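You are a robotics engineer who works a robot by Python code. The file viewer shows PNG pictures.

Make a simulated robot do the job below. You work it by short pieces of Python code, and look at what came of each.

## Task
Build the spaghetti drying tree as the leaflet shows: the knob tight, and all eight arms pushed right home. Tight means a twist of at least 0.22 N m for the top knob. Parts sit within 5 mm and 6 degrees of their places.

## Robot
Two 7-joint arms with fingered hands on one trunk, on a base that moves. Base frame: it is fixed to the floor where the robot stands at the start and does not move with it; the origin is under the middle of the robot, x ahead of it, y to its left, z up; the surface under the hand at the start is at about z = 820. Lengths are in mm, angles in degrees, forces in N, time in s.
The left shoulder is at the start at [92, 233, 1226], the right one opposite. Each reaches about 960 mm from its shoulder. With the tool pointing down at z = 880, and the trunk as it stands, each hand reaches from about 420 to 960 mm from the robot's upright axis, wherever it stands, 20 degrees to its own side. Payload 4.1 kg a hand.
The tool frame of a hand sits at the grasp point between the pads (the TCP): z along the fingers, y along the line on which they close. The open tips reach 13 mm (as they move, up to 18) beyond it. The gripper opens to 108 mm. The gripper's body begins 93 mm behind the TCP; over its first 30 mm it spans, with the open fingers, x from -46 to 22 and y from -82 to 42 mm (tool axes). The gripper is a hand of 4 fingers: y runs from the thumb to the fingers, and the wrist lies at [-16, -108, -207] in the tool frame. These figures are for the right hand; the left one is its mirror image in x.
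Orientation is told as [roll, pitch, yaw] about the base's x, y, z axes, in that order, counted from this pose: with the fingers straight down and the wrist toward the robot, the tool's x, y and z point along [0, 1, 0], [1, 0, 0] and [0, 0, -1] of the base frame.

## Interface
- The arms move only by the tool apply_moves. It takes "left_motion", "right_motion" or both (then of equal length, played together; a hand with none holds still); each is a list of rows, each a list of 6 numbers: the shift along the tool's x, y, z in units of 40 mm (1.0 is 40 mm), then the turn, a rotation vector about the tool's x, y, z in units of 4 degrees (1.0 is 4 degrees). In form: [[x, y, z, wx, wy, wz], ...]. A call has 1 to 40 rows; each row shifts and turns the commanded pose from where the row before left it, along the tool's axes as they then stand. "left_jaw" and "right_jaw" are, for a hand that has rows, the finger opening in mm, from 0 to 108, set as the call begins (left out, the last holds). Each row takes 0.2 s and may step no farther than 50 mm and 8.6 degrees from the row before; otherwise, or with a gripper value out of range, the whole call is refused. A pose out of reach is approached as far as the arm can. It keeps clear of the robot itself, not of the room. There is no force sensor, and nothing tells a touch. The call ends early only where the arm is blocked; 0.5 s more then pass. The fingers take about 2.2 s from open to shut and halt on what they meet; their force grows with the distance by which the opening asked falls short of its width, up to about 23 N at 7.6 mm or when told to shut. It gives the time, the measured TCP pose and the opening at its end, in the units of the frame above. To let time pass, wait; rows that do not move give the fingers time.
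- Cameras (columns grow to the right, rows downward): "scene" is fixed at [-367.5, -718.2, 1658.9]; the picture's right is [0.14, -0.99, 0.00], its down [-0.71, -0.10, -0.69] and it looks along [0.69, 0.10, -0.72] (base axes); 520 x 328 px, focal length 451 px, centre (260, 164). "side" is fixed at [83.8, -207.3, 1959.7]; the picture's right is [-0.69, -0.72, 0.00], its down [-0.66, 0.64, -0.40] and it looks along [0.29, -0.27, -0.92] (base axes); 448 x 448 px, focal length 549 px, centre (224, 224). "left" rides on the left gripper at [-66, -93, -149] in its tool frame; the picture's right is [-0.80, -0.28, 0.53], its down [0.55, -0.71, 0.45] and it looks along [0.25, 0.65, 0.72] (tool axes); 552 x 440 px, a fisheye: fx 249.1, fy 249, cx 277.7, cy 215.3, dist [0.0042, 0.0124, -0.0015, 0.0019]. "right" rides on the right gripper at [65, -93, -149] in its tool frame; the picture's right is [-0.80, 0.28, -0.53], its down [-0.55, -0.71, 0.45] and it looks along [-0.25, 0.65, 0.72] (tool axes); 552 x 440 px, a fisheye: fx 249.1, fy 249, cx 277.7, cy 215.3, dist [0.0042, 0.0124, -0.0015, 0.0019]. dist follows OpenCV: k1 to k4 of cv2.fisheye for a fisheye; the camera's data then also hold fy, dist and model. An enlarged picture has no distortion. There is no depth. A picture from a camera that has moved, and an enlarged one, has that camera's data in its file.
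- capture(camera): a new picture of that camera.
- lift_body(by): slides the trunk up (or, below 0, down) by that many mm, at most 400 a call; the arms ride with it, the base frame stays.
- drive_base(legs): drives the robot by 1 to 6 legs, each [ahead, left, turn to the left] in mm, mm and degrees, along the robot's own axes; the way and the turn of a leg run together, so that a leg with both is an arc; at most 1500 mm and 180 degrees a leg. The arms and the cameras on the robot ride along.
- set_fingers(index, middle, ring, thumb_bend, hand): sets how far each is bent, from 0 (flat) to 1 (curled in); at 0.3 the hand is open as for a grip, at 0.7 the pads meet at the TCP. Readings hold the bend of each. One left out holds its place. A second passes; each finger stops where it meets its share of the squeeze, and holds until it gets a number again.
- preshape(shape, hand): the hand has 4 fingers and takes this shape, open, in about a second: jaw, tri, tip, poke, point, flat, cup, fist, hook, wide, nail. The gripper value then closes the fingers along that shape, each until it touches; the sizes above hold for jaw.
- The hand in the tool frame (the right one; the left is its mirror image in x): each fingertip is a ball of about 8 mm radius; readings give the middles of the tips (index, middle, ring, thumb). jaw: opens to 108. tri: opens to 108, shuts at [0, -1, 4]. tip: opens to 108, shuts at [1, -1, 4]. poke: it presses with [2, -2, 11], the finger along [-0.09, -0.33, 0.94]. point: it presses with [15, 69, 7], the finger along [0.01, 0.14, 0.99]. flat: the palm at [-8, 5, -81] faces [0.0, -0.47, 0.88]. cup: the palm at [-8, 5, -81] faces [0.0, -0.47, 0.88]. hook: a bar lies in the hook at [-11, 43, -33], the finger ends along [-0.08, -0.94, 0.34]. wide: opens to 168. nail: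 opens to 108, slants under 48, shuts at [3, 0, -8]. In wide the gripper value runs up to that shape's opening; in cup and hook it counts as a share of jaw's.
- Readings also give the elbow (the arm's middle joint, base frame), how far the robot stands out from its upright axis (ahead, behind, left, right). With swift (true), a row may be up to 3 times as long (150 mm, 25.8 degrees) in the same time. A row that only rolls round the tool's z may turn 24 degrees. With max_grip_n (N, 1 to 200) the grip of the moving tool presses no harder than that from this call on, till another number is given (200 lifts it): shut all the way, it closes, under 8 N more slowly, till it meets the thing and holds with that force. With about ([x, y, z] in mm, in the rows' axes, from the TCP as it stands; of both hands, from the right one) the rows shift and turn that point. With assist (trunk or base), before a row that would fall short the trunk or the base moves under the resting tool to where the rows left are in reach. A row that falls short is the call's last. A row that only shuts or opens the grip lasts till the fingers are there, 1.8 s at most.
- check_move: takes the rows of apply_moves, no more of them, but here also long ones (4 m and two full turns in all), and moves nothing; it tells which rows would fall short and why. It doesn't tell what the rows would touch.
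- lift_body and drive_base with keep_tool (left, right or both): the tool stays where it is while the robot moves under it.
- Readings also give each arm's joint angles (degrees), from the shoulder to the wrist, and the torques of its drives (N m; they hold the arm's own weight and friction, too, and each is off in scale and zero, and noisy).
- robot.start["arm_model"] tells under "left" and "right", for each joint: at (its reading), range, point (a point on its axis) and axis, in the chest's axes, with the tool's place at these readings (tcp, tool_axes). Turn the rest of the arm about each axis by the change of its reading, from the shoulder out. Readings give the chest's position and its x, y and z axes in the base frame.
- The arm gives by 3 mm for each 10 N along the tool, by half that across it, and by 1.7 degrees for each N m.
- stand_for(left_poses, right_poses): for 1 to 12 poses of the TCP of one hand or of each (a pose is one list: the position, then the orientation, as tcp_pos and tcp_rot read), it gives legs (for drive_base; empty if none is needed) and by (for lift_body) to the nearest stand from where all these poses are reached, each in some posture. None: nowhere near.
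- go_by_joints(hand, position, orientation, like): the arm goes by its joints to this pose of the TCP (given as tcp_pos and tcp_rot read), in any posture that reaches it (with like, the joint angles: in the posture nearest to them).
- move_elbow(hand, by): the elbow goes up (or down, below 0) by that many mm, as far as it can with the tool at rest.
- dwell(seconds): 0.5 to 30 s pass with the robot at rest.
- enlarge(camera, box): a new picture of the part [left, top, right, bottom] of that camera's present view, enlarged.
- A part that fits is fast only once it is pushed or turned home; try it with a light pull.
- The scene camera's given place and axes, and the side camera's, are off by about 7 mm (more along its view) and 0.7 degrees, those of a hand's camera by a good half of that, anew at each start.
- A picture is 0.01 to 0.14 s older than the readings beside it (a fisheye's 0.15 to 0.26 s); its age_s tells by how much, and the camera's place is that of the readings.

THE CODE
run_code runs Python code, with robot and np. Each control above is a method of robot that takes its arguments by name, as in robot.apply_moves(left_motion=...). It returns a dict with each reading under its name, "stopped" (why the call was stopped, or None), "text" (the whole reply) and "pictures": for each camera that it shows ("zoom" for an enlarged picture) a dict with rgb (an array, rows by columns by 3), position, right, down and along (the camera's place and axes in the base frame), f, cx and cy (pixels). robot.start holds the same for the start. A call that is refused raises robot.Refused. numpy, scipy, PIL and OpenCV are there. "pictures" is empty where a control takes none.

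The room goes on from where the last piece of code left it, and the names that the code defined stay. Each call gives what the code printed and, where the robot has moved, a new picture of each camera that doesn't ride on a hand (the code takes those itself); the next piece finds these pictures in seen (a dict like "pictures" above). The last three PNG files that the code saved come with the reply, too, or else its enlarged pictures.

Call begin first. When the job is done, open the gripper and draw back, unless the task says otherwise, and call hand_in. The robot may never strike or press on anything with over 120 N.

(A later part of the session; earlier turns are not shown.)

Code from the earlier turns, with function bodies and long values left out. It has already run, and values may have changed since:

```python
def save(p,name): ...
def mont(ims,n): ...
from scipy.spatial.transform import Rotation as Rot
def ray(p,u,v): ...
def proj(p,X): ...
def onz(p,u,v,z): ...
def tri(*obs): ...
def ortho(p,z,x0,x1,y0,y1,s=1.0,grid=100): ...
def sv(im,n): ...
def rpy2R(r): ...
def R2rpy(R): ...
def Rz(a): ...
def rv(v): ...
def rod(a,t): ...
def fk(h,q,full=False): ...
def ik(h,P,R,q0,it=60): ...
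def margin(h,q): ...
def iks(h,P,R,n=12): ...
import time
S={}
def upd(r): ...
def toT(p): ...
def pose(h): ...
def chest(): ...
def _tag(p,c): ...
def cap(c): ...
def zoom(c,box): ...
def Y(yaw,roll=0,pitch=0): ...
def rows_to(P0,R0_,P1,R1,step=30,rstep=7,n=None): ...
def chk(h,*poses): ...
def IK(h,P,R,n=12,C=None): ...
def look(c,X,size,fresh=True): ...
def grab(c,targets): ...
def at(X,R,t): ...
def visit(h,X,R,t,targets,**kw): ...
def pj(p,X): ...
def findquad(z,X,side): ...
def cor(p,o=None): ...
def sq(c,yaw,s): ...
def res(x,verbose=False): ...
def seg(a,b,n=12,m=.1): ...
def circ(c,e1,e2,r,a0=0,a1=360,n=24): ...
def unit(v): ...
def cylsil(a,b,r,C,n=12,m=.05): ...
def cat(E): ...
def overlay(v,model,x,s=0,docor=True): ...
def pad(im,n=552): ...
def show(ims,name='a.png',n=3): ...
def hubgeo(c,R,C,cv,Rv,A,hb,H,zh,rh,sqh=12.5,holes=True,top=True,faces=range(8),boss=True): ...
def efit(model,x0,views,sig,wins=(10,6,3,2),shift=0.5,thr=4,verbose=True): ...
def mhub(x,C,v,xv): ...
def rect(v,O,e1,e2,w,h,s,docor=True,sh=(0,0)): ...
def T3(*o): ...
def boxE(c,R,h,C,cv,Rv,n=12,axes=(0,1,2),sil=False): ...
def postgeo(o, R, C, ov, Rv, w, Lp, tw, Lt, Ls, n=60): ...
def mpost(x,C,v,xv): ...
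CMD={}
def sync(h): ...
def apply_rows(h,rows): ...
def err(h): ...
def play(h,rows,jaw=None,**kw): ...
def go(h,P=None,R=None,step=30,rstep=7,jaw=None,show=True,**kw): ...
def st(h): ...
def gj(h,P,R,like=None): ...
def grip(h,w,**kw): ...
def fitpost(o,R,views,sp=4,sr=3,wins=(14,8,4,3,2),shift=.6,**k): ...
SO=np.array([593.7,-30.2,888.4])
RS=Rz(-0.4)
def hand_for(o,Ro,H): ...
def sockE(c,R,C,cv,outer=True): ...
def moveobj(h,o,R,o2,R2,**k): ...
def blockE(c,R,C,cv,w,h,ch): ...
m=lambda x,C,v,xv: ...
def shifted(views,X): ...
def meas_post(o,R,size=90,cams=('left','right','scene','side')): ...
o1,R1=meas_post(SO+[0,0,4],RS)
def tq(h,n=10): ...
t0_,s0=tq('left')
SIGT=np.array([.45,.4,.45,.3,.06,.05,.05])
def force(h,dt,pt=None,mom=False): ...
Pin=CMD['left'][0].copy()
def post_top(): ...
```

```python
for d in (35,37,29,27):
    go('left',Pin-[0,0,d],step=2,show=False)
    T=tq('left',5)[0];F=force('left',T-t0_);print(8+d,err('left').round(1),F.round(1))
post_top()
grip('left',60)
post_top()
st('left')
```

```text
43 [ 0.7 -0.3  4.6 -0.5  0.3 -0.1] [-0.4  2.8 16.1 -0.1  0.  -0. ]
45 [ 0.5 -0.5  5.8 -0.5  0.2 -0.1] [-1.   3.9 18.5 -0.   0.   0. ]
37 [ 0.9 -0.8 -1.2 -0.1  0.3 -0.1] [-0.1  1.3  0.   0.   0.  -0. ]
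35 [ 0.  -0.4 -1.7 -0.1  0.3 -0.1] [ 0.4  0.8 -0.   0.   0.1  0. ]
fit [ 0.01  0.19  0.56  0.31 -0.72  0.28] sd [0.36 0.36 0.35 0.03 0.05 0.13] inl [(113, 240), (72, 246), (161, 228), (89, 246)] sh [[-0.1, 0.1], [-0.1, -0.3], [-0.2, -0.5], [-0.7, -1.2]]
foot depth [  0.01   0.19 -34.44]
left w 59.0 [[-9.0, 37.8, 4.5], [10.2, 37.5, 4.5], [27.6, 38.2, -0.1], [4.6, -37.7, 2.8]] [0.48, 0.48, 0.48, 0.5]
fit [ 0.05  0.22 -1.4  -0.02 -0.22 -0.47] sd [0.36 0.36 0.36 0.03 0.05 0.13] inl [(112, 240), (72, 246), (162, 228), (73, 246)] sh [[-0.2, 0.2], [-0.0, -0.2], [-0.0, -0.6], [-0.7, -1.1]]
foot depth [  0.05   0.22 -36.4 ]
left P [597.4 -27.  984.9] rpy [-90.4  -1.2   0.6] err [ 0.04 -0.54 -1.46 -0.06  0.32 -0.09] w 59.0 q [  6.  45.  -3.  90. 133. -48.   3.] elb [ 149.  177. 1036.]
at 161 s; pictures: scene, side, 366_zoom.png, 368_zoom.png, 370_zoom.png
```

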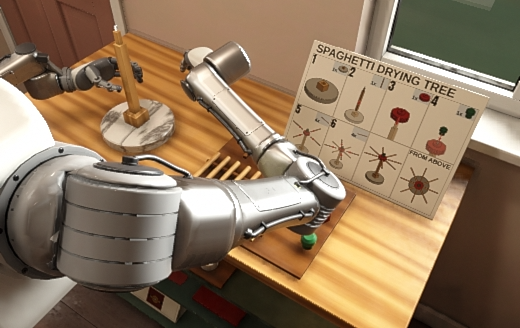

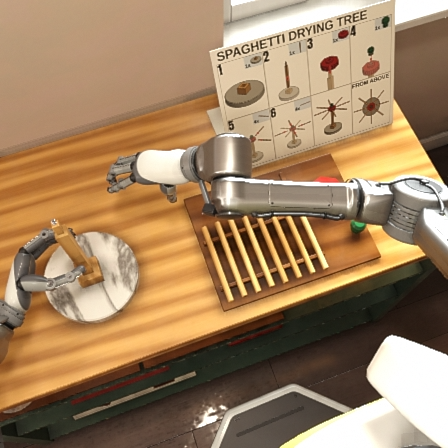

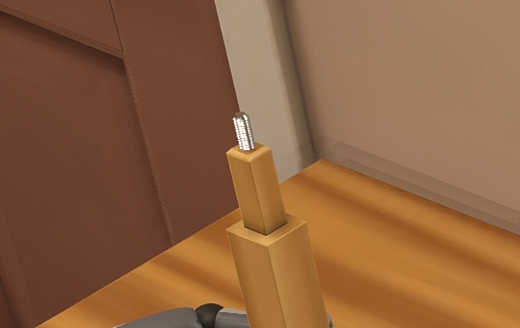

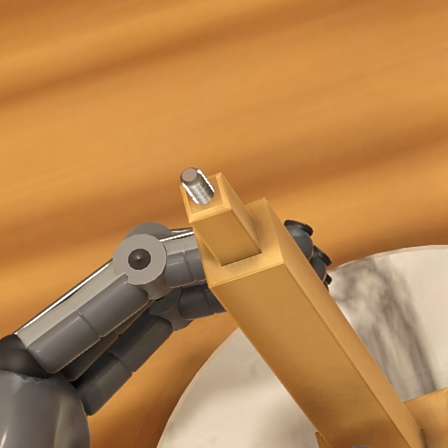

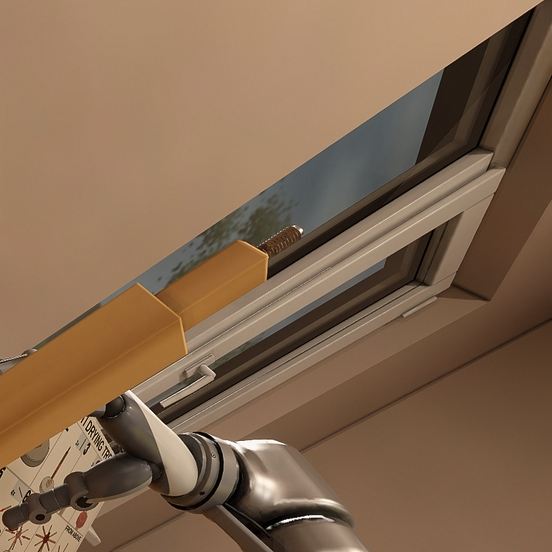

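```python
TC=np.array([593.7,-30.2])
def dirv(a): return np.array([np.cos(np.radians(a)),np.sin(np.radians(a)),0])
seeds={'right':[[65,40,-60,100,70,-60,20],[90,10,-90,80,70,-75,110],[75,20,-70,70,120,-80,-70]],'left':[[6,45,-3,90,133,-48,3],[20,60,-30,100,120,-40,20]]}
def reach(h,P,R,C,hd):
    RC=Rz(hd);best=-1
    for s in seeds[h]:
        q,ok=ik(h,RC.T@(np.array(P,float)-C),RC.T@R,s,25)
        if ok: best=max(best,margin(h,q))
        if best>15: break
    return best
items=[('rodL',[500,-290,850],Y(88)),('rodR',[500,-507,850],Y(88))]
for a in range(0,360,45):
    for s in(90,-90):
        y=(a+s+180)%360-180
        if -100<y<140: items.append((f'{a}/{y}',[np.r_[TC,1106]+r*dirv(a) for r in(125,90)],Y(y)))
print([i[0] for i in items]);t0=time.time()
for u,v,hd,cz in [(60,-250,0,1350),(60,-170,0,1350),(60,-90,0,1350),(60,0,0,1350),(60,-250,20,1350),(60,-170,20,1350),(60,-170,0,1430),(60,-90,0,1430)]:
    C=np.array([u,v,cz]);print((u,v,hd,cz),[int(min(reach('right',p,R,C,hd) for p in np.atleast_2d(P))) for n,P,R in items],'L',int(reach('left',[597,-27,985],CMD['left'][1],C,hd)))
print(time.time()-t0)
```

```text
['rodL', 'rodR', '0/90', '0/-90', '45/135', '45/-45', '90/0', '135/45', '180/-90', '180/90', '225/-45', '225/135', '270/0', '315/45']
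(60, -250, 0, 1350) [28, 28, 30, -1, -1, -1, 11, 21, 2, 27, 3, 38, 23, 41] L 34
(60, -170, 0, 1350) [25, 34, 42, -1, -1, 13, 24, 28, 7, 16, 1, 29, 15, 32] L 39
(60, -90, 0, 1350) [26, 44, 49, 1, 27, 14, 31, 16, 6, 8, 1, 24, 9, 25] L 36
(60, 0, 0, 1350) [30, 40, 44, -1, 26, 14, 19, 6, 2, 2, -1, 20, 4, 21] L 36
(60, -250, 20, 1350) [18, 19, 45, 1, 33, 10, 27, 22, 7, 12, -1, 20, 7, 23] L 41
(60, -170, 20, 1350) [16, 30, 36, 1, 34, 9, 25, 12, 2, 2, -1, 13, -1, 15] L 46
(60, -170, 0, 1430) [37, 46, 39, -1, -1, 8, 20, 30, 9, 21, 1, 32, 19, 36] L 38
(60, -90, 0, 1430) [37, 48, 50, 2, 26, 18, 32, 22, 7, 14, 1, 26, 15, 30] L 44
4.297870397567749
at 161 s; pictures: none, as the robot has not moved
```

```python
grip('left',90)
go('left',CMD['left'][0]+[0,90,10],step=20)
go('right',[620,-330,1100],Y(50),step=30)
go('right',[560,-620,1120],Y(20),step=40)
r=upd(robot.lift_body(by=100))
print(chest(),S['robot x, y, heading'])
r=upd(robot.drive_base(legs=[[30,200,0]]))
sync('left');sync('right');st('left');st('right');print(chest(),S['robot x, y, heading'],S['trunk travel left (down, up)'])
```

```text
left w 90.1 [[-9.3, 52.3, 5.2], [9.5, 52.4, 3.9], [26.7, 53.2, 1.1], [6.0, -52.9, 2.8]] [0.37, 0.37, 0.37, 0.37]
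left P [597.8  63.7 994.1] rpy [-90.4  -1.2   0.6] err [ 0.44  0.22 -2.26 -0.06  0.32 -0.09] w 90.1 q [  8.  48.   3.  78. 138. -61.   0.] elb [ 161.  194. 1057.]
right P [ 616.5 -328.9 1099.7] rpy [-0.3  0.  50.3] err [-3.5   1.09 -0.3  -0.19 -0.23  0.3 ] w 107.9 q [ 60.  37. -50. 117.  56. -78.  31.] elb [ 425. -716. 1186.]
right P [ 557.6 -618.3 1121.8] rpy [-0.2 -0.1 20.4] err [-2.35  1.74  1.8  -0.15 -0.16  0.4 ] w 107.9 q [ 33.  74. -27. 137.  61. -74.  44.] elb [ 235. -917. 1239.]
(array([  13.18, -328.14, 1403.3 ]), array([[ 1., -0.,  0.],
       [ 0.,  1.,  0.],
       [-0., -0.,  1.]])) [-112.2, -304.7, -22.5]
left P [ 628.5  262.6 1095.1] rpy [-90.7  -1.4   0.6] err [0. 0. 0. 0. 0. 0.] w 90.1 q [  8.  48.   3.  77. 138. -61.  -0.] elb [ 193.  396. 1156.]
right P [ 588.  -416.8 1221.1] rpy [-0.3  0.  20.4] err [0. 0. 0. 0. 0. 0.] w 107.9 q [ 33.  75. -27. 137.  61. -74.  44.] elb [ 262. -714. 1340.]
(array([  42.58, -125.78, 1404.2 ]), array([[ 1., -0.,  0.],
       [ 0.,  1.,  0.],
       [-0., -0.,  1.]])) [-13.5, -128.6, -22.9] [-911.0, 29.0]
at 172 s; pictures: scene, side
```

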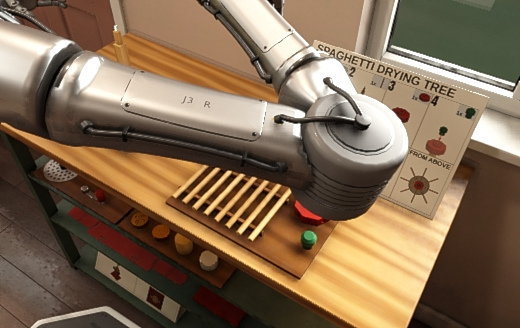

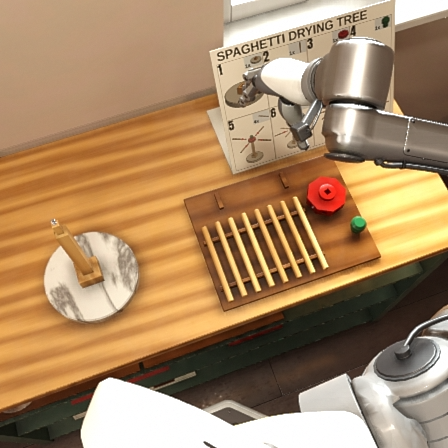

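```python
go('left',[620,110,1060],Y(0,-90),step=30)
HUB=np.array([582.2,-581.1,859]);KNOB=np.array([484,-606,855.])
v1=visit('right',HUB,Y(15,0,-20),[130,40,130],[('h',HUB,110),('k',KNOB,70)])
v2=visit('right',HUB,Y(70),[90,20,130],[('h',HUB,110),('k',KNOB,70)])
def mhub(x,C,v,xv): return hubgeo(x[:3],Rz(x[3]),C,xv[:3],Rz(xv[3]),42,10,26,13,7.15,12.5)
xh2=efit(mhub,[582.2,-581.1,859,15.15],[v1[0],v2[0]],[3,3,3,1],wins=(14,8,4,3,2),shift=.8)
kv=[v1[1],v2[1],look('scene',KNOB,60),look('side',KNOB,60)]
show(efit.ims+kv)
```

```text
left P [ 620.4  109.6 1059.1] rpy [-90.1  -0.2   0.3] err [ 0.36 -0.35 -0.9  -0.1  -0.2   0.3 ] w 90.1 q [  6.  41.  -9.  94. 129. -42.   3.] elb [ 178.  359. 1116.]
right P [ 535.8 -731.7  968. ] rpy [  0.3 -20.   15.1] err [-0.81 -3.75  0.52  0.27  0.07  0.2 ] w 107.9 q [ -5.  85. -41.  96.  61.  12.  14.] elb [ 117. -748. 1351.]
right P [ 659.2 -630.3  989.2] rpy [-0.2 -0.1 70.1] err [-0.74  0.36  0.2   0.03 -0.22  0.1 ] w 107.9 q [  62.   69. -112.   54.   -6.   55.   62.] elb [ 354. -675. 1376.]
fit [ 582.19 -581.04  858.38   15.16] sd [0.15 0.25 0.34 0.1 ] inl [(176, 188), (141, 144)] sh [[-0.2, 0.6], [-0.3, 0.5]]
at 181 s; pictures: scene, side, a.png
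```

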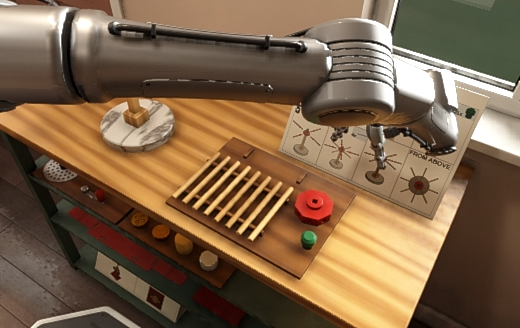

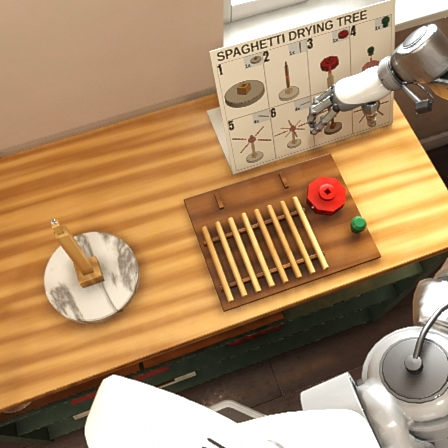

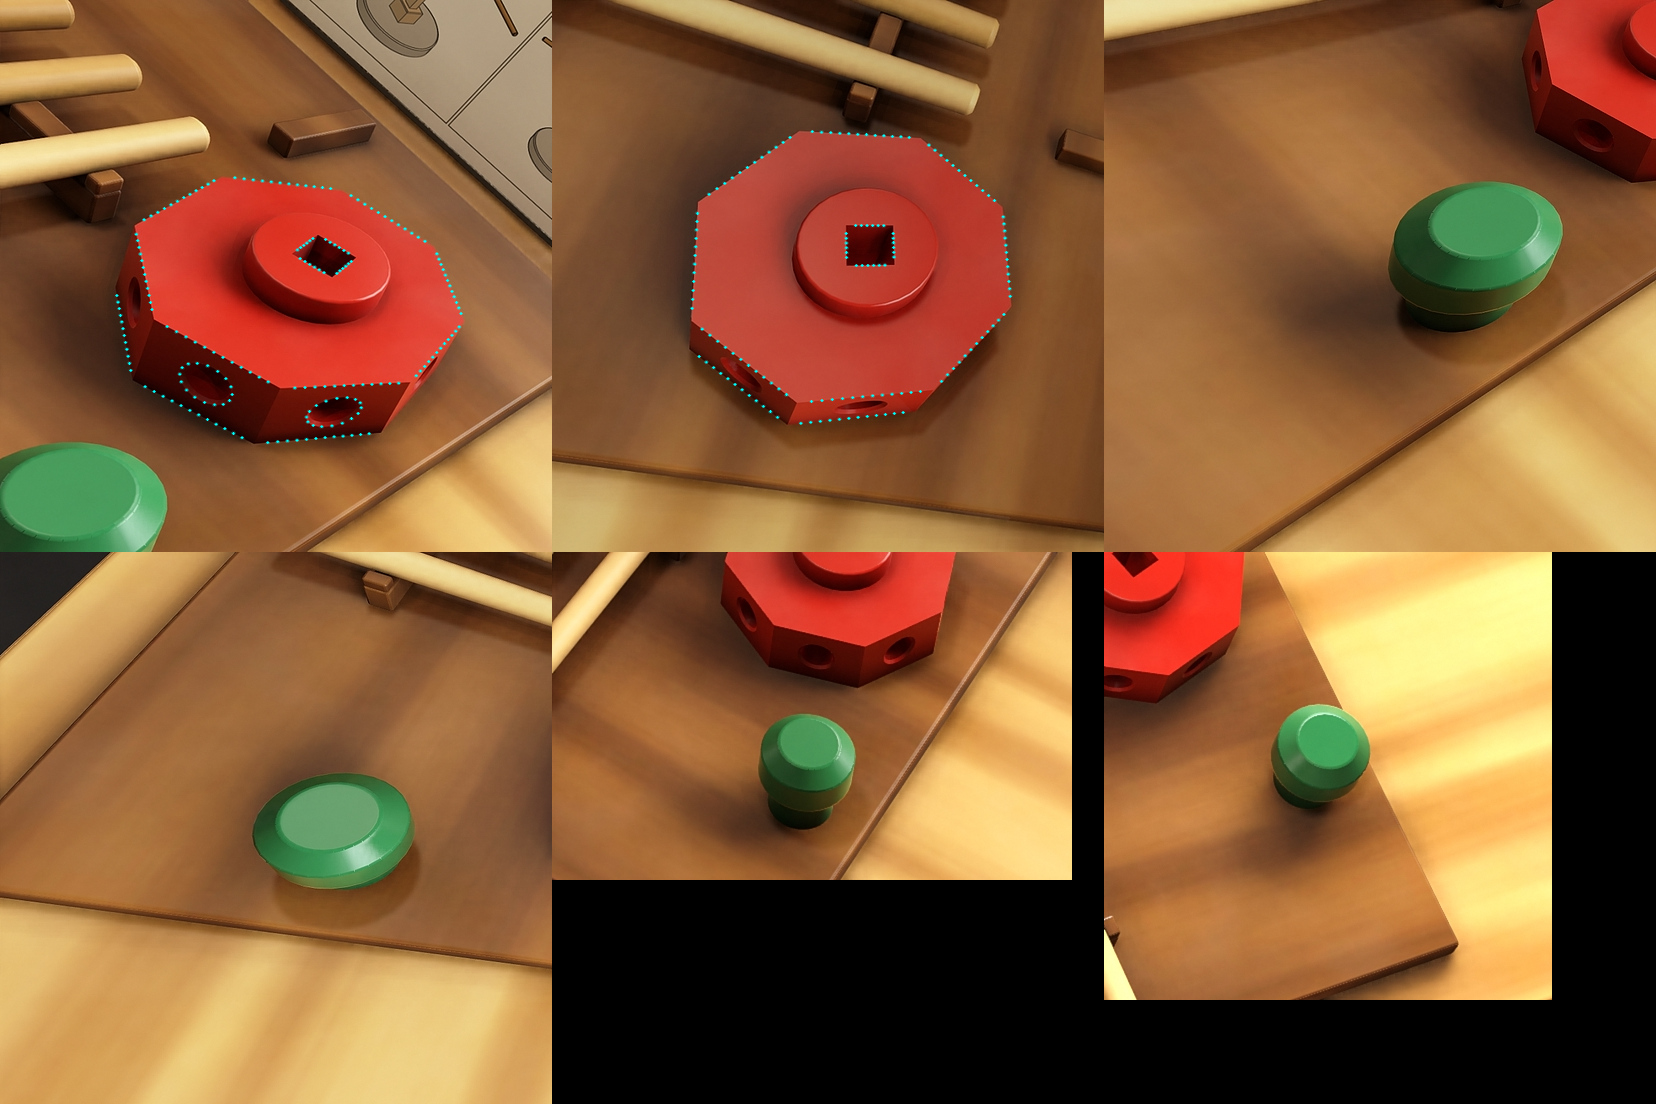

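```python
print(T3((kv[0],383,220),(kv[1],327,264),(kv[2],256,190),(kv[3],222,187)))
def knobgeo(c,R,C,cv,Rv,rt,r,h1,h2,rn,H,neck=True):
    # c: centre of the bottom face
    z=R[:,2];w=C-cv;w=unit(w-(w@Rv[:,2])*Rv[:,2]);e1=unit(w-(w@z)*z);e2=np.cross(z,e1);E=[]
    el=np.degrees(np.arcsin(unit(C-cv-Rv[:,2]*22)@Rv[:,2]))
    if el>12: E.append(circ(c+z*H,e1,e2,rt,n=24))
    E.append(circ(c+z*(H-h1),e1,e2,r,*((-180,180) if el>50 else(-90,90)),n=30))
    if el<65: E.append(circ(c+z*(H-h2),e1,e2,r,-85,85,n=20))
    if el<55:
        E+=cylsil(c+z*(H-h2),c+z*(H-h1),r,C,8,.1)
        if neck: E.append(circ(c,e1,e2,rn,-80,80,n=16))
    if el<30 and neck: E+=cylsil(c,c+z*(H-h2-4),rn,C,6,.1)
    return E
m=lambda x,C,v,xv: knobgeo(x[:3],np.eye(3),C,xv[:3],np.eye(3),*x[3:])
kt=T3((kv[0],383,220),(kv[1],327,264),(kv[2],256,190),(kv[3],222,187))[0]
xk=efit(m,[kt[0],kt[1],832.3,11,17,6,20,11.5,kt[2]-832.3],kv,[2,2,.3,2,2,3,4,2,3],wins=(10,6,4,3,2),shift=.8)
show(efit.ims,n=2)
Rh=Y(15.15);Ph=np.array([582.2,-581.05,849.])
print(chk('right',(Ph+[0,0,100],Rh),(Ph,Rh)))
```

```text
(array([ 488.4, -613. ,  868.5]), array([0.5, 1.3, 0.8, 1. ]))
fit [ 488.28 -613.37  832.22   10.42   16.83    5.42   18.2    12.04   36.5 ] sd [0.3  0.36 0.29 0.05 0.05 0.17 0.21 0.28 0.5 ] inl [(55, 74), (41, 54), (92, 106), (57, 74)] sh [[0.5, 0.1], [0.0, 0.6], [-0.4, 0.6], [-0.5, -0.1]]
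every row is in reach
right fingertips at the last pose, as now bent (base frame): [[377.0, -758.0, 846.0], [376.0, -777.0, 846.0], [374.0, -795.0, 850.0], [254.0, -758.0, 848.0]]
at 181 s; pictures: scene, side, a.png
```

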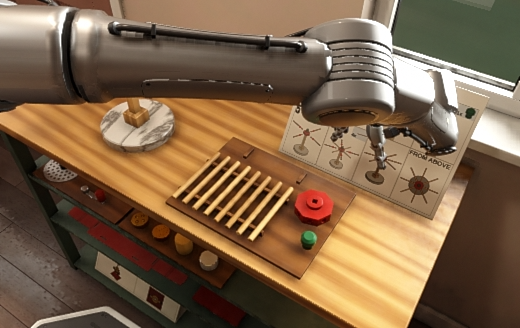

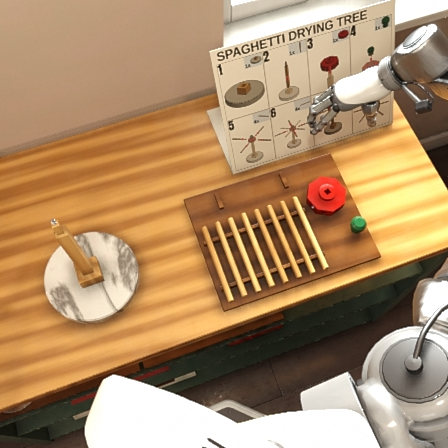

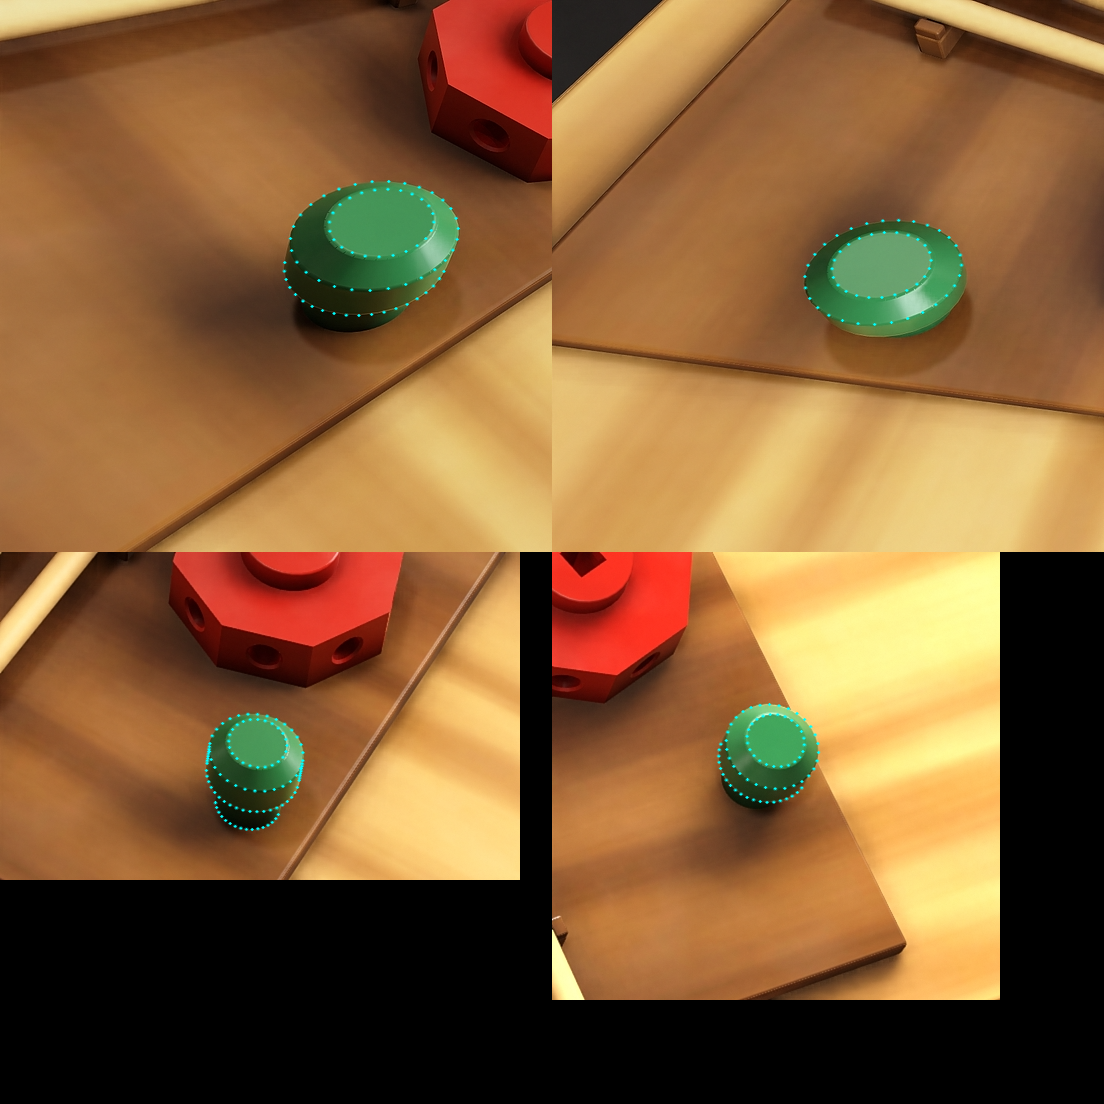

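```python
go('right',Ph+[0,0,90],Rh,step=25)
r=upd(robot.preshape(shape='tri',hand='right'));print(S['right_fingertips'],S['right_grip_width'],S['right_bend'])
grip('right',84);grip('right',104)
E=[]
for d in (60,50,40): go('right',Ph+[0,0,d],Rh,step=15);E.append(err('right'))
print(np.mean(E,0))
```

```text
right P [ 581.7 -580.9  939.9] rpy [ 0.3 -0.1 15.2] err [-0.51  0.13  0.9   0.32 -0.02  0.05] w 107.9 q [ 39.  82. -90. 100.   2. -12.  87.] elb [ 243. -727. 1370.]
[[9.8, 60.9, 4.6], [-10.3, 61.7, 4.0], [-26.8, -8.2, -55.4], [-7.1, -60.6, 2.2]] 105.6 [0.3, 0.3, 0.92, 0.31]
right w 84.8 [[9.0, 49.4, 5.2], [-10.7, 49.6, 3.9], [-27.4, -8.0, -60.1], [-6.9, -50.1, 2.9]] [0.39, 0.39, 0.95, 0.39]
right w 104.9 [[9.8, 58.9, 4.8], [-9.6, 58.5, 3.7], [-27.4, -8.0, -60.1], [-7.7, -60.0, 1.9]] [0.31, 0.32, 0.95, 0.31]
right P [ 582.9 -581.7  910. ] rpy [ 0.4 -0.1 15.4] err [ 0.68 -0.67  1.    0.41  0.01  0.25] w 104.9 q [ 35.  79. -86.  96.  -0. -11.  87.] elb [ 246. -724. 1338.]
right P [ 582.7 -581.2  899.7] rpy [ 0.4 -0.1 15.4] err [ 0.45 -0.12  0.7   0.41  0.01  0.25] w 104.9 q [ 33.  78. -85.  94.  -1. -11.  87.] elb [ 243. -721. 1331.]
right P [ 582.5 -580.6  888.8] rpy [ 0.1 -0.2 15. ] err [ 0.32  0.48 -0.2   0.15 -0.17 -0.15] w 104.9 q [ 32.  76. -83.  93.  -2. -12.  87.] elb [ 242. -720. 1322.]
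[ 0.49 -0.1   0.5   0.32 -0.05  0.12]
at 189 s; pictures: scene, side
```

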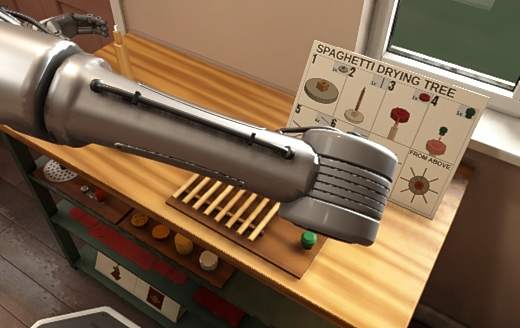

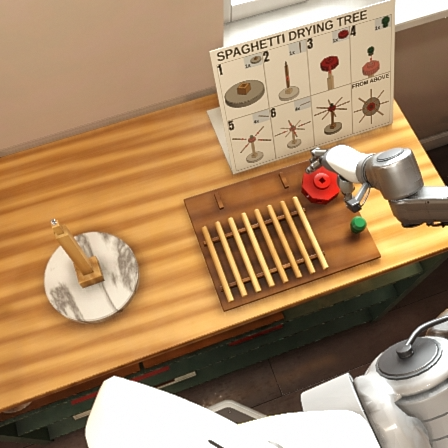

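```python
vs=[look('side',HUB,150),look('right',HUB,150),look('left',HUB,160)]
show([overlay(v,mhub,xh2) for v in vs]);print(S['right_fingertips'],S['right_bend'],S['right_joint torques'])
```

```text
[[9.8, 58.9, 4.8], [-9.6, 58.5, 3.7], [-27.4, -8.0, -60.1], [-7.7, -60.0, 1.9]] [0.31, 0.32, 0.95, 0.31] [14.16, 15.03, 7.37, 0.35, -0.18, 0.06, 0.02]
at 189 s; pictures: a.png
```

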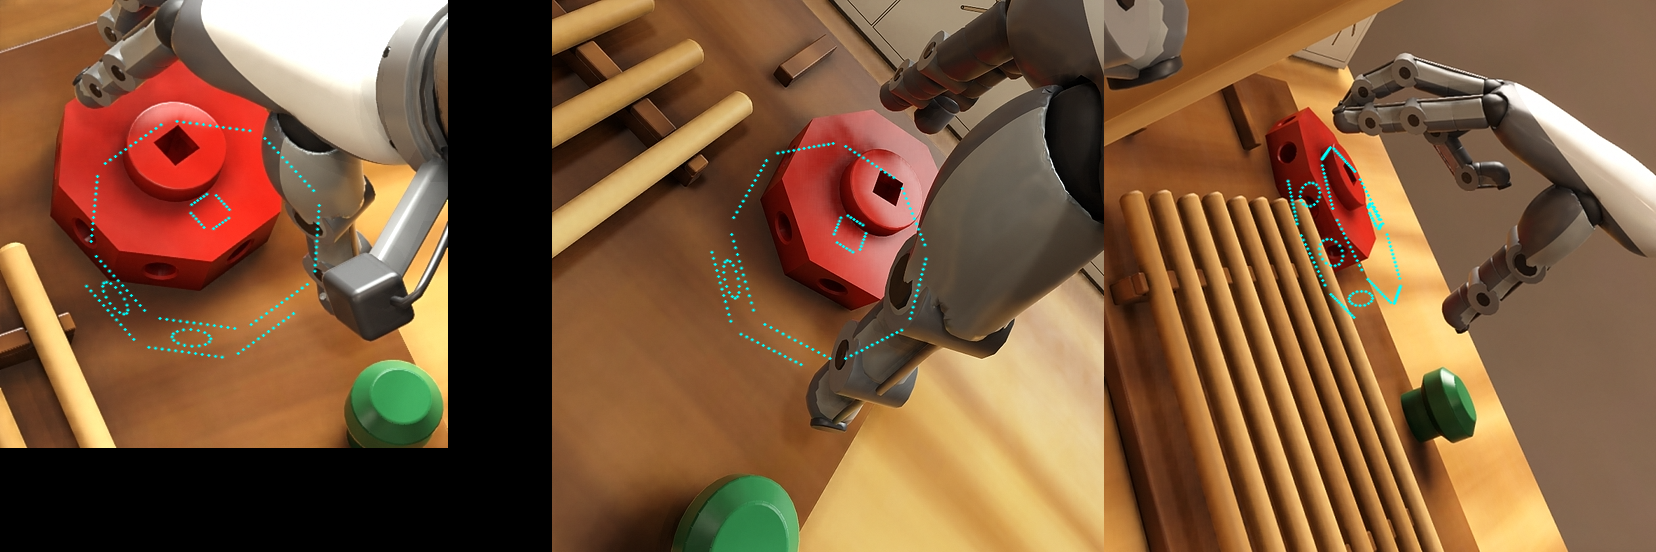

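```python
c0=T3((vs[0],177,145),(vs[1],888-552,189));print(c0)
def fithub(c,R,views,sp=3,sr=2,wins=(12,7,4,3,2),shift=.8,verbose=True,**kw):
    m=lambda x,C,v,xv: hubgeo(c+x[:3],rv(x[3:6])@R,C,c,R,42,10,26,13,7.15,12.5,**kw)
    x=efit(m,np.zeros(6),views,np.r_[np.broadcast_to(sp,3),np.broadcast_to(sr,3)],wins=wins,shift=shift,verbose=verbose)
    return c+x[:3],rv(x[3:6])@R
hc,hR=fithub(c0[0]-[0,0,10],Rz(15),vs,sr=[2,2,6]);print(hc,Rot.from_matrix(hR).as_euler('xyz',degrees=True))
show(efit.ims)
sv(ortho(cor(cap('side')),850,380,760,-700,-200,2,20),'b.png')
```

```text
(array([ 613.3, -582.7,  865.8]), array([0.2, 0.2]))
fit [-2.02  0.8   0.5  -0.21  0.25  0.94] sd [0.29 0.53 0.46 0.14 0.12 0.14] inl [(148, 188), (142, 176), (160, 204)] sh [[-0.4, -1.4], [1.5, -1.0], [-0.4, 3.6]]
[ 611.28 -581.9   856.3 ] [-0.14  0.3  15.94]
at 189 s; pictures: a.png, b.png
```

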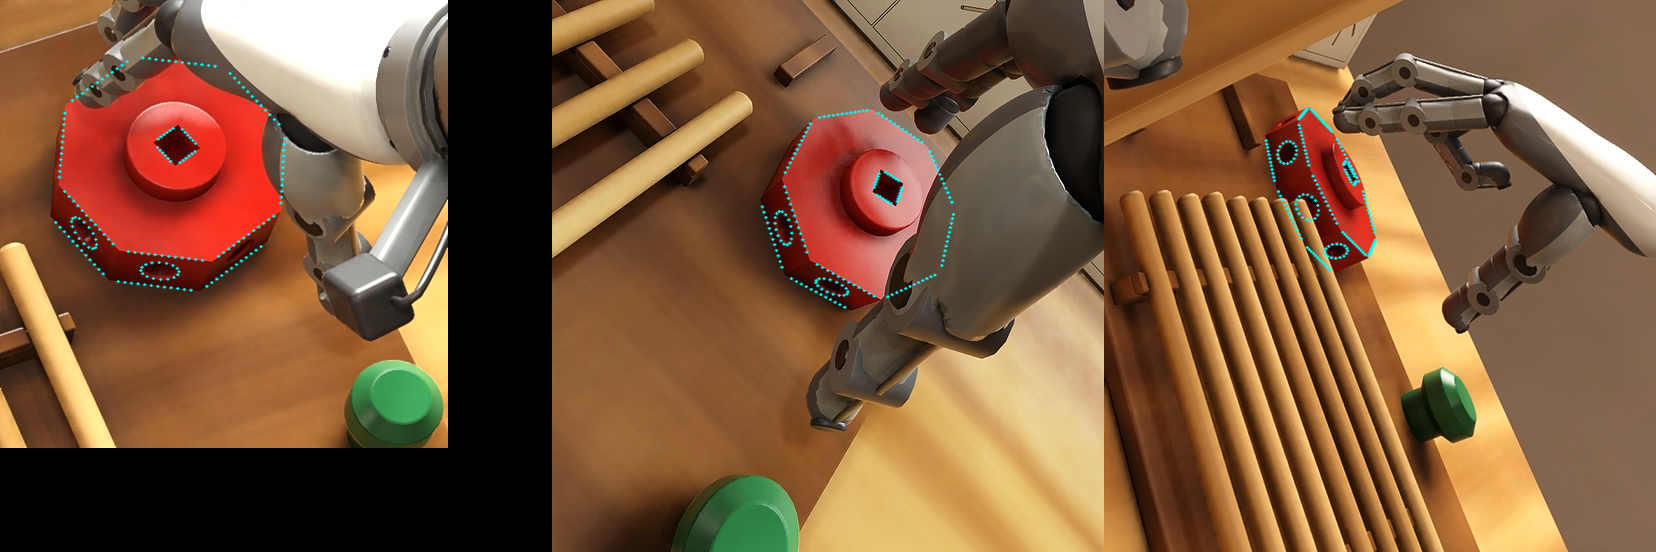

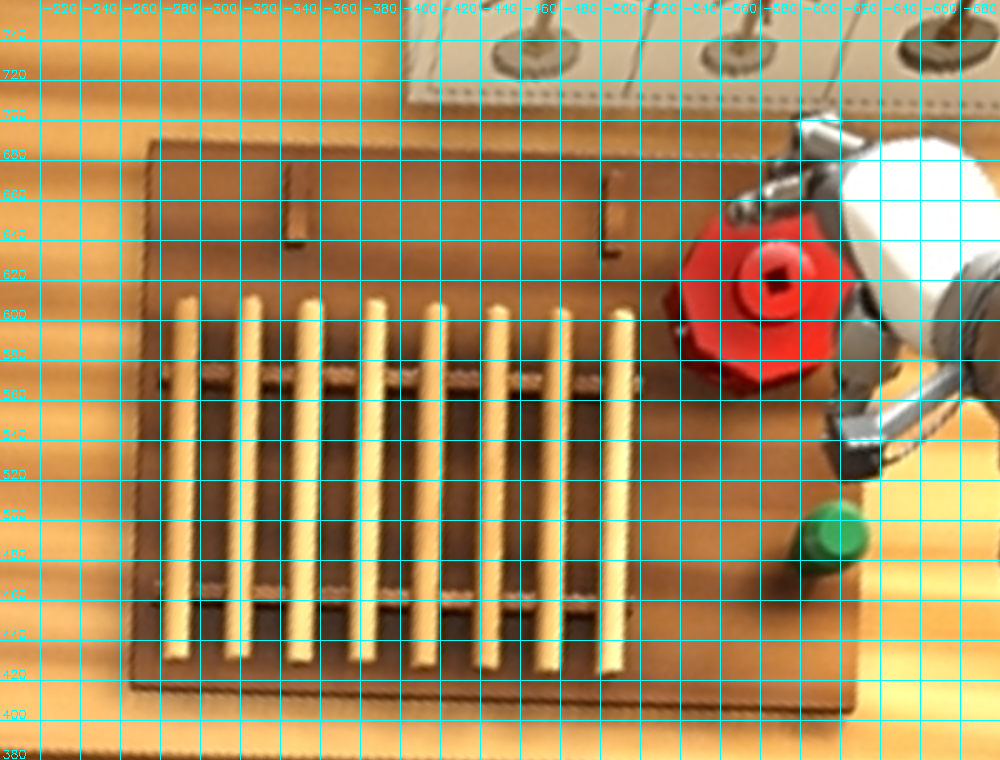

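```python
def yawof(R): return Rot.from_matrix(R).as_euler('xyz',degrees=True)[2]
hc,hR=fithub(np.array([610.5,-581.5,858.4]),Rz(15.9),vs[:2],sp=[3,3,.3],sr=[.1,.1,2]);print(hc,yawof(hR))
Rh=Y(yawof(hR));Ph=at([hc[0],hc[1],850],Rh,[-2.5,0,0])-[.4,0,.4]
go('right',Ph+[0,0,35],Rh,step=10)
vs=[look('side',hc,150),look('right',hc,150)]
hc2,hR2=fithub(hc,hR,vs,sp=[3,3,.3],sr=[.1,.1,2]);print(hc2,yawof(hR2))
if np.linalg.norm(hc2-hc)<2.5 and efit.q[1][0]>90:
    go('right',Ph,step=8)
    vs=[look('side',hc,150),look('right',hc,150),look('left',hc,150)]
    hc2,hR2=fithub(hc,hR,vs[:2],sp=[3,3,.3],sr=[.1,.1,2]);print(hc2,yawof(hR2))
show(vs)
```

```text
fit [ 2.03 -0.14 -0.13 -0.05 -0.02  0.11] sd [0.28 0.53 0.26 0.09 0.09 0.14] inl [(149, 188), (143, 176)] sh [[0.0, 0.4], [0.1, 0.6]]
[ 612.53 -581.64  858.27] 16.01208041442816
right P [ 611.7 -579.7  886. ] rpy [ 0.1  0.  15.7] err [ 0.28 -0.5   1.4   0.1   0.03 -0.31] w 104.9 q [ 37.  73. -88.  89.   2.  -9.  85.] elb [ 269. -708. 1319.]
fit [ 3.54 -0.05 -0.35 -0.06 -0.01  0.16] sd [0.27 0.51 0.26 0.09 0.08 0.15] inl [(162, 188), (130, 160)] sh [[1.5, 3.2], [-0.0, -0.1]]
[ 616.07 -581.69  857.91] 16.16821005588528
at 190 s; pictures: scene, side, a.png
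```

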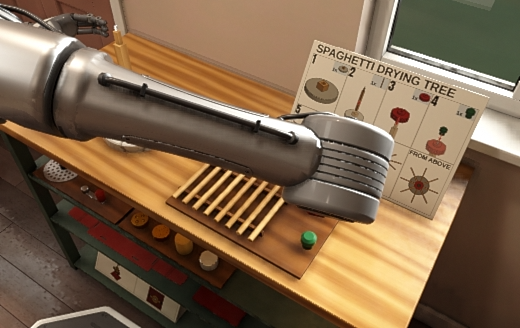

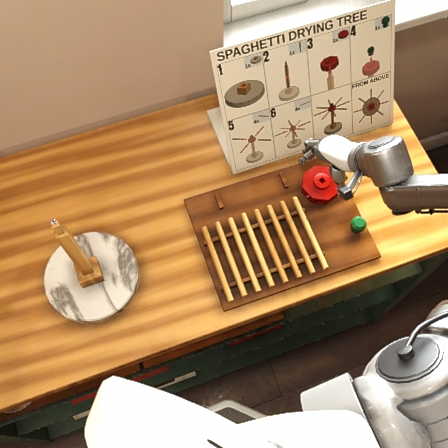

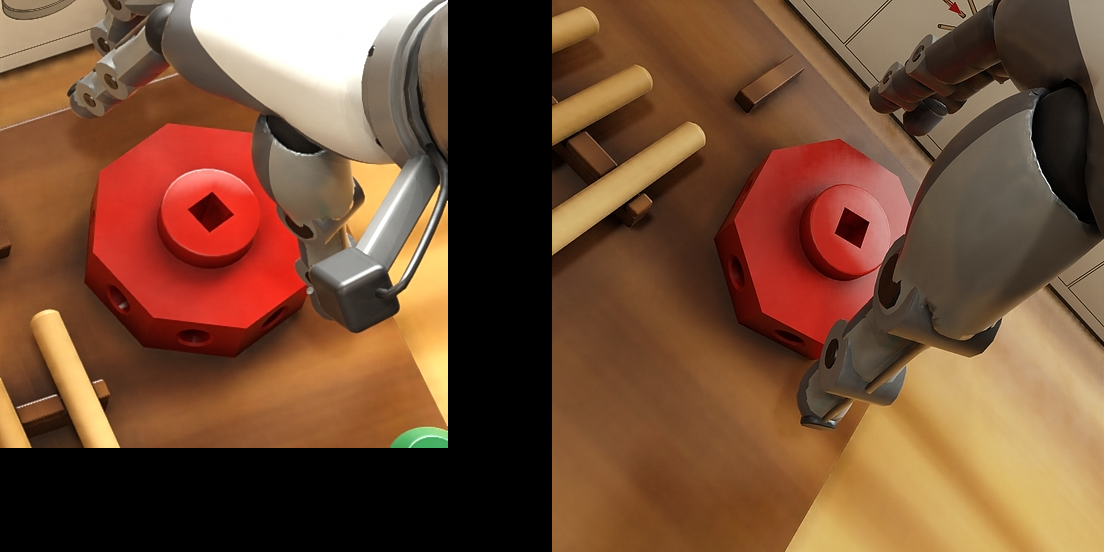

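```python
_play=play;MOVED=[True]
def play(*a,**k): MOVED[0]=True;return _play(*a,**k)
_cap=cap
def cap(c):
    if MOVED[0]: upd(robot.dwell(seconds=.6));MOVED[0]=False
    return _cap(c)
vs=[look('side',hc,150),look('right',hc,150)]
hc2,hR2=fithub(hc,hR,vs,sp=[3,3,.3],sr=[.1,.1,2]);print(hc2,yawof(hR2))
if np.linalg.norm(hc2-hc)<2.5 and efit.q[1][0]>90:
    go('right',Ph,step=8)
    vs=[look('side',hc,150),look('right',hc,150),look('left',hc,150)]
    hc2,hR2=fithub(hc,hR,vs[:2],sp=[3,3,.3],sr=[.1,.1,2]);print(hc2,yawof(hR2))
show(vs)
```

```text
fit [ 0.88  0.16 -0.16 -0.05 -0.03  0.15] sd [0.24 0.5  0.26 0.09 0.08 0.14] inl [(163, 188), (132, 160)] sh [[0.6, 1.0], [-0.2, 0.4]]
[ 613.41 -581.48  858.11] 16.15874472654148
right P [ 612.4 -579.7  850.4] rpy [ 0.1 -0.1 15.7] err [ 1.   -0.42  0.8   0.12 -0.07 -0.31] w 104.9 q [ 33.  69. -84.  83.   1.  -8.  83.] elb [ 264. -699. 1282.]
fit [ 1.1   0.98 -0.05 -0.04 -0.    0.13] sd [0.29 0.52 0.26 0.09 0.09 0.15] inl [(141, 188), (110, 160)] sh [[1.4, 1.0], [-0.3, -0.7]]
[ 613.63 -580.66  858.22] 16.14670032766161
at 192 s; pictures: scene, side, a.png
```

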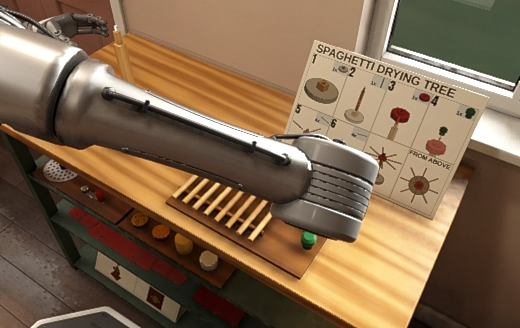

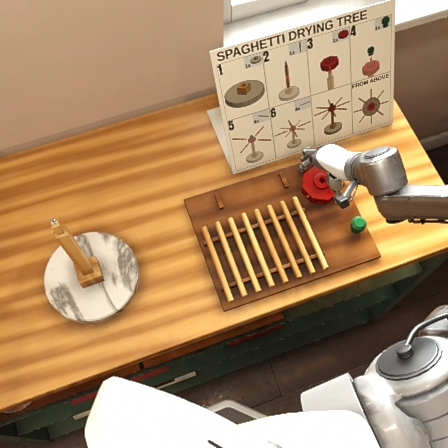

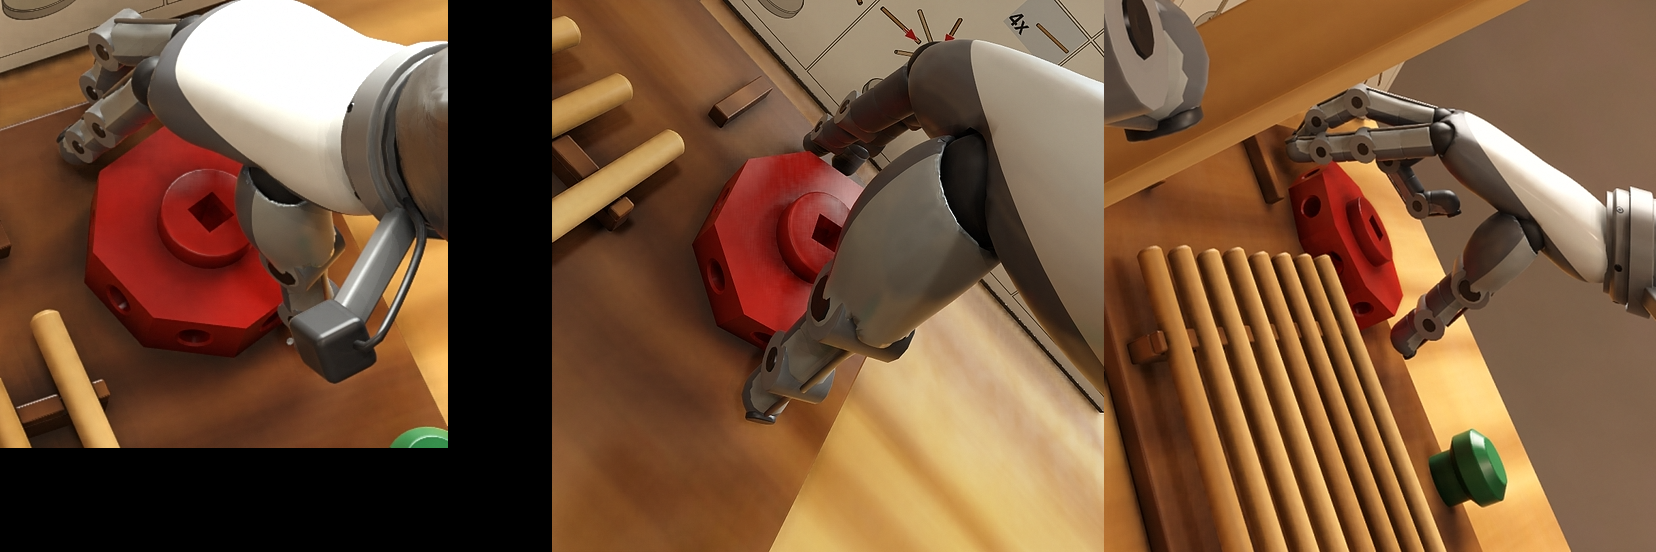

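```python
grip('right',0)
go('right',Ph+[0,0,40],step=8);print(S['right_fingertips'])
hg=hc2+[-1,0,40]
vs=[look('side',hg,150),look('right',hg,130),look('left',hg,150)]
hc3,hR3=fithub(hg,hR2,vs[:2],sp=4,sr=4,wins=(16,10,6,4,3,2))
P,R=CMD['right'];hubH=(R.T@(hc3-P),R.T@hR3);print(hubH,Rot.from_matrix(hR3).as_euler('xyz',degrees=True))
show(efit.ims+vs[2:])
```

```text
right w 80.4 [[8.7, 52.7, 5.5], [-10.1, 50.3, 3.4], [-26.7, -6.4, -69.5], [-5.2, -42.6, 3.3]] [0.35, 0.39, 1.0, 0.47]
right P [ 612.  -579.4  890.2] rpy [ 0.  -0.2 15.6] err [ 0.57 -0.16  0.6   0.05 -0.19 -0.41] w 79.2 q [ 37.  74. -88.  90.   4. -10.  84.] elb [ 267. -708. 1321.]
[[9.0, 51.1, 5.7], [-10.1, 50.3, 3.4], [-27.3, -3.8, -70.0], [-5.6, -44.1, 2.7]]
fit [ 3.47  0.24  1.42  0.56  0.96 -0.31] sd [0.33 0.53 0.5  0.24 0.18 0.18] inl [(120, 188), (108, 160)] sh [[-0.0, 0.8], [0.3, -0.2]]
(array([ -2.42,   4.15, -10.04]), array([[-0.  ,  1.  , -0.01],
       [ 1.  ,  0.  ,  0.01],
       [ 0.01, -0.01, -1.  ]])) [ 0.72  0.77 15.84]
at 197 s; pictures: scene, side, a.png
```

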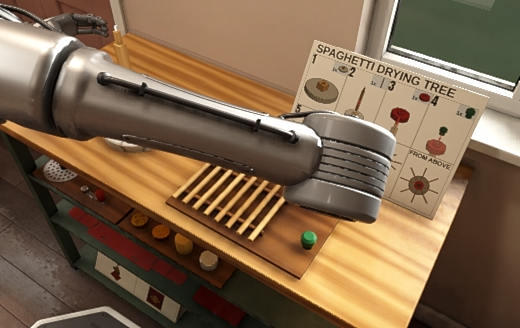

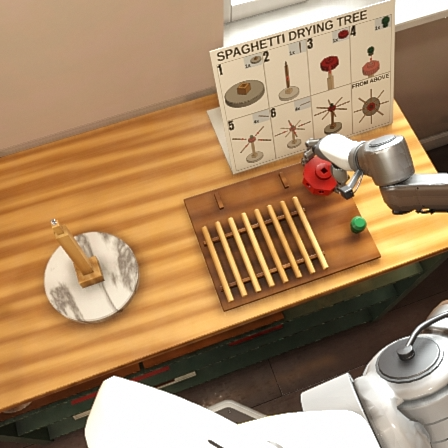

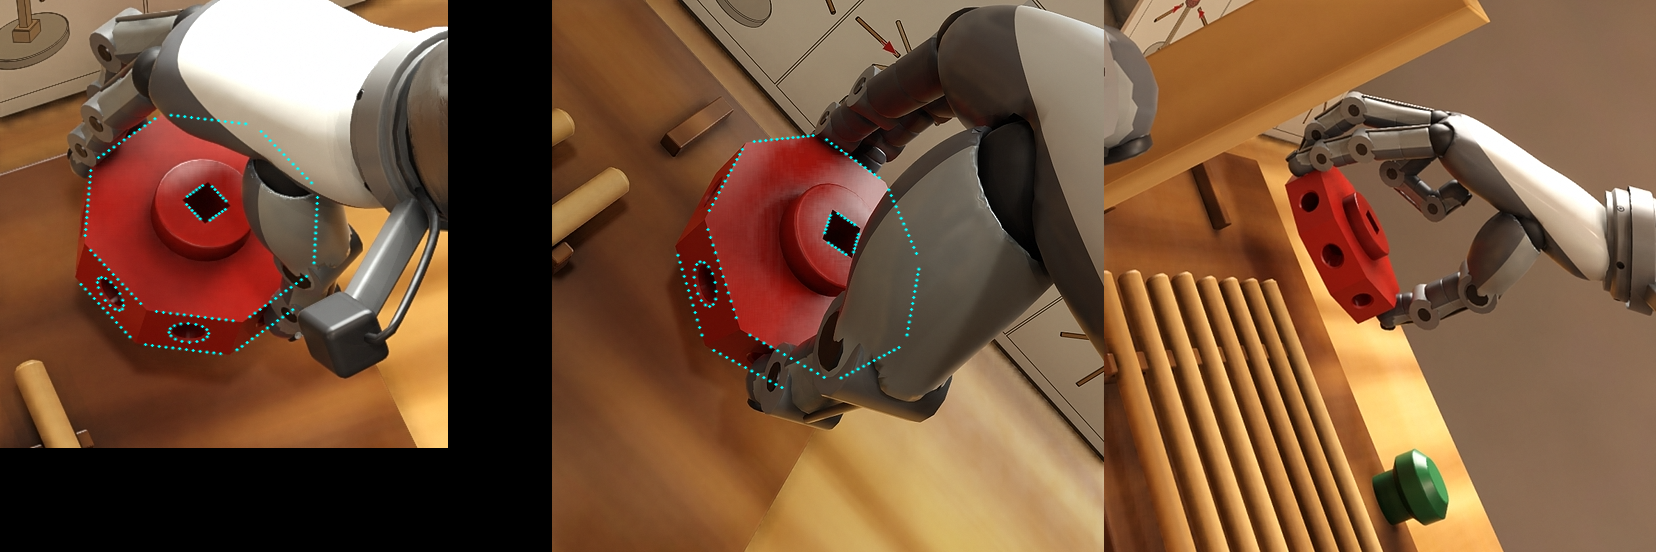

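```python
ZS=852.4+240   # shoulder
for yw in(-0.4,89.6):
    Pa,Ra=hand_for(np.r_[TC,1186],Rz(yw),hubH);print(yw,chk('right',([600,-540,1050],Y(20)),([600,-250,1200],Y((yw+20)/2)),(Pa,Ra),(Pa-[0,0,70],Ra))[:200])
go('right',[600,-540,1050],Y(20),step=25)
go('right',[600,-250,1200],Y(50),step=30)
Pa,Ra=hand_for(np.r_[TC,1186],Rz(89.6),hubH)
go('right',Pa+[0,0,15],Ra,step=25)
go('right',Pa,Ra,step=10)
X=np.r_[TC,1150.]
vs=[look(c,X,130) for c in('left','right','scene','side')];show(vs,n=2)
```

```text
-0.4 every row is in reach
right fingertips at the last pose, as now bent (base frame): [[581.0, -261.0, 1100.0], [572.0, -278.0, 1102.0], [516.0, -272.0, 1176.0], [487.0, -238.0, 1102.0]]
89.6 every row is in reach
right fingertips at the last pose, as now bent (base frame): [[540.0, -206.0, 1100.0], [558.0, -214.0, 1102.0], [552.0, -271.0, 1176.0], [517.0, -299.0, 1102.0]]
right P [ 601.1 -538.9 1050.1] rpy [ 0.1  0.  19.9] err [ 1.08  1.1   0.1   0.09  0.03 -0.1 ] w 81.5 q [  70.   89. -113.  115.   20.  -16.   76.] elb [ 266. -718. 1467.]
right P [ 600.2 -251.4 1202.7] rpy [ 0.  -0.2 49.9] err [ 0.18 -1.36  2.7   0.15 -0.13 -0.1 ] w 81.6 q [ 107.   68. -121.  131.   50.  -24.   59.] elb [ 389. -603. 1574.]
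right P [ 591.5  -33.9 1191.6] rpy [-0.9 -0.6 89.9] err [ 0.12  0.29  0.72 -0.17 -0.18  0.12] w 81.5 q [ 127.   26. -139.  109.   62.   17.   47.] elb [ 443. -330. 1650.]
right P [ 590.5  -36.1 1177.6] rpy [-1.  -0.8 89.8] err [-0.93 -1.88  1.72  0.03 -0.28  0.01] w 81.5 q [ 124.   26. -137.  109.   63.   15.   45.] elb [ 455. -339. 1634.]
at 207 s; pictures: scene, side, a.png
```

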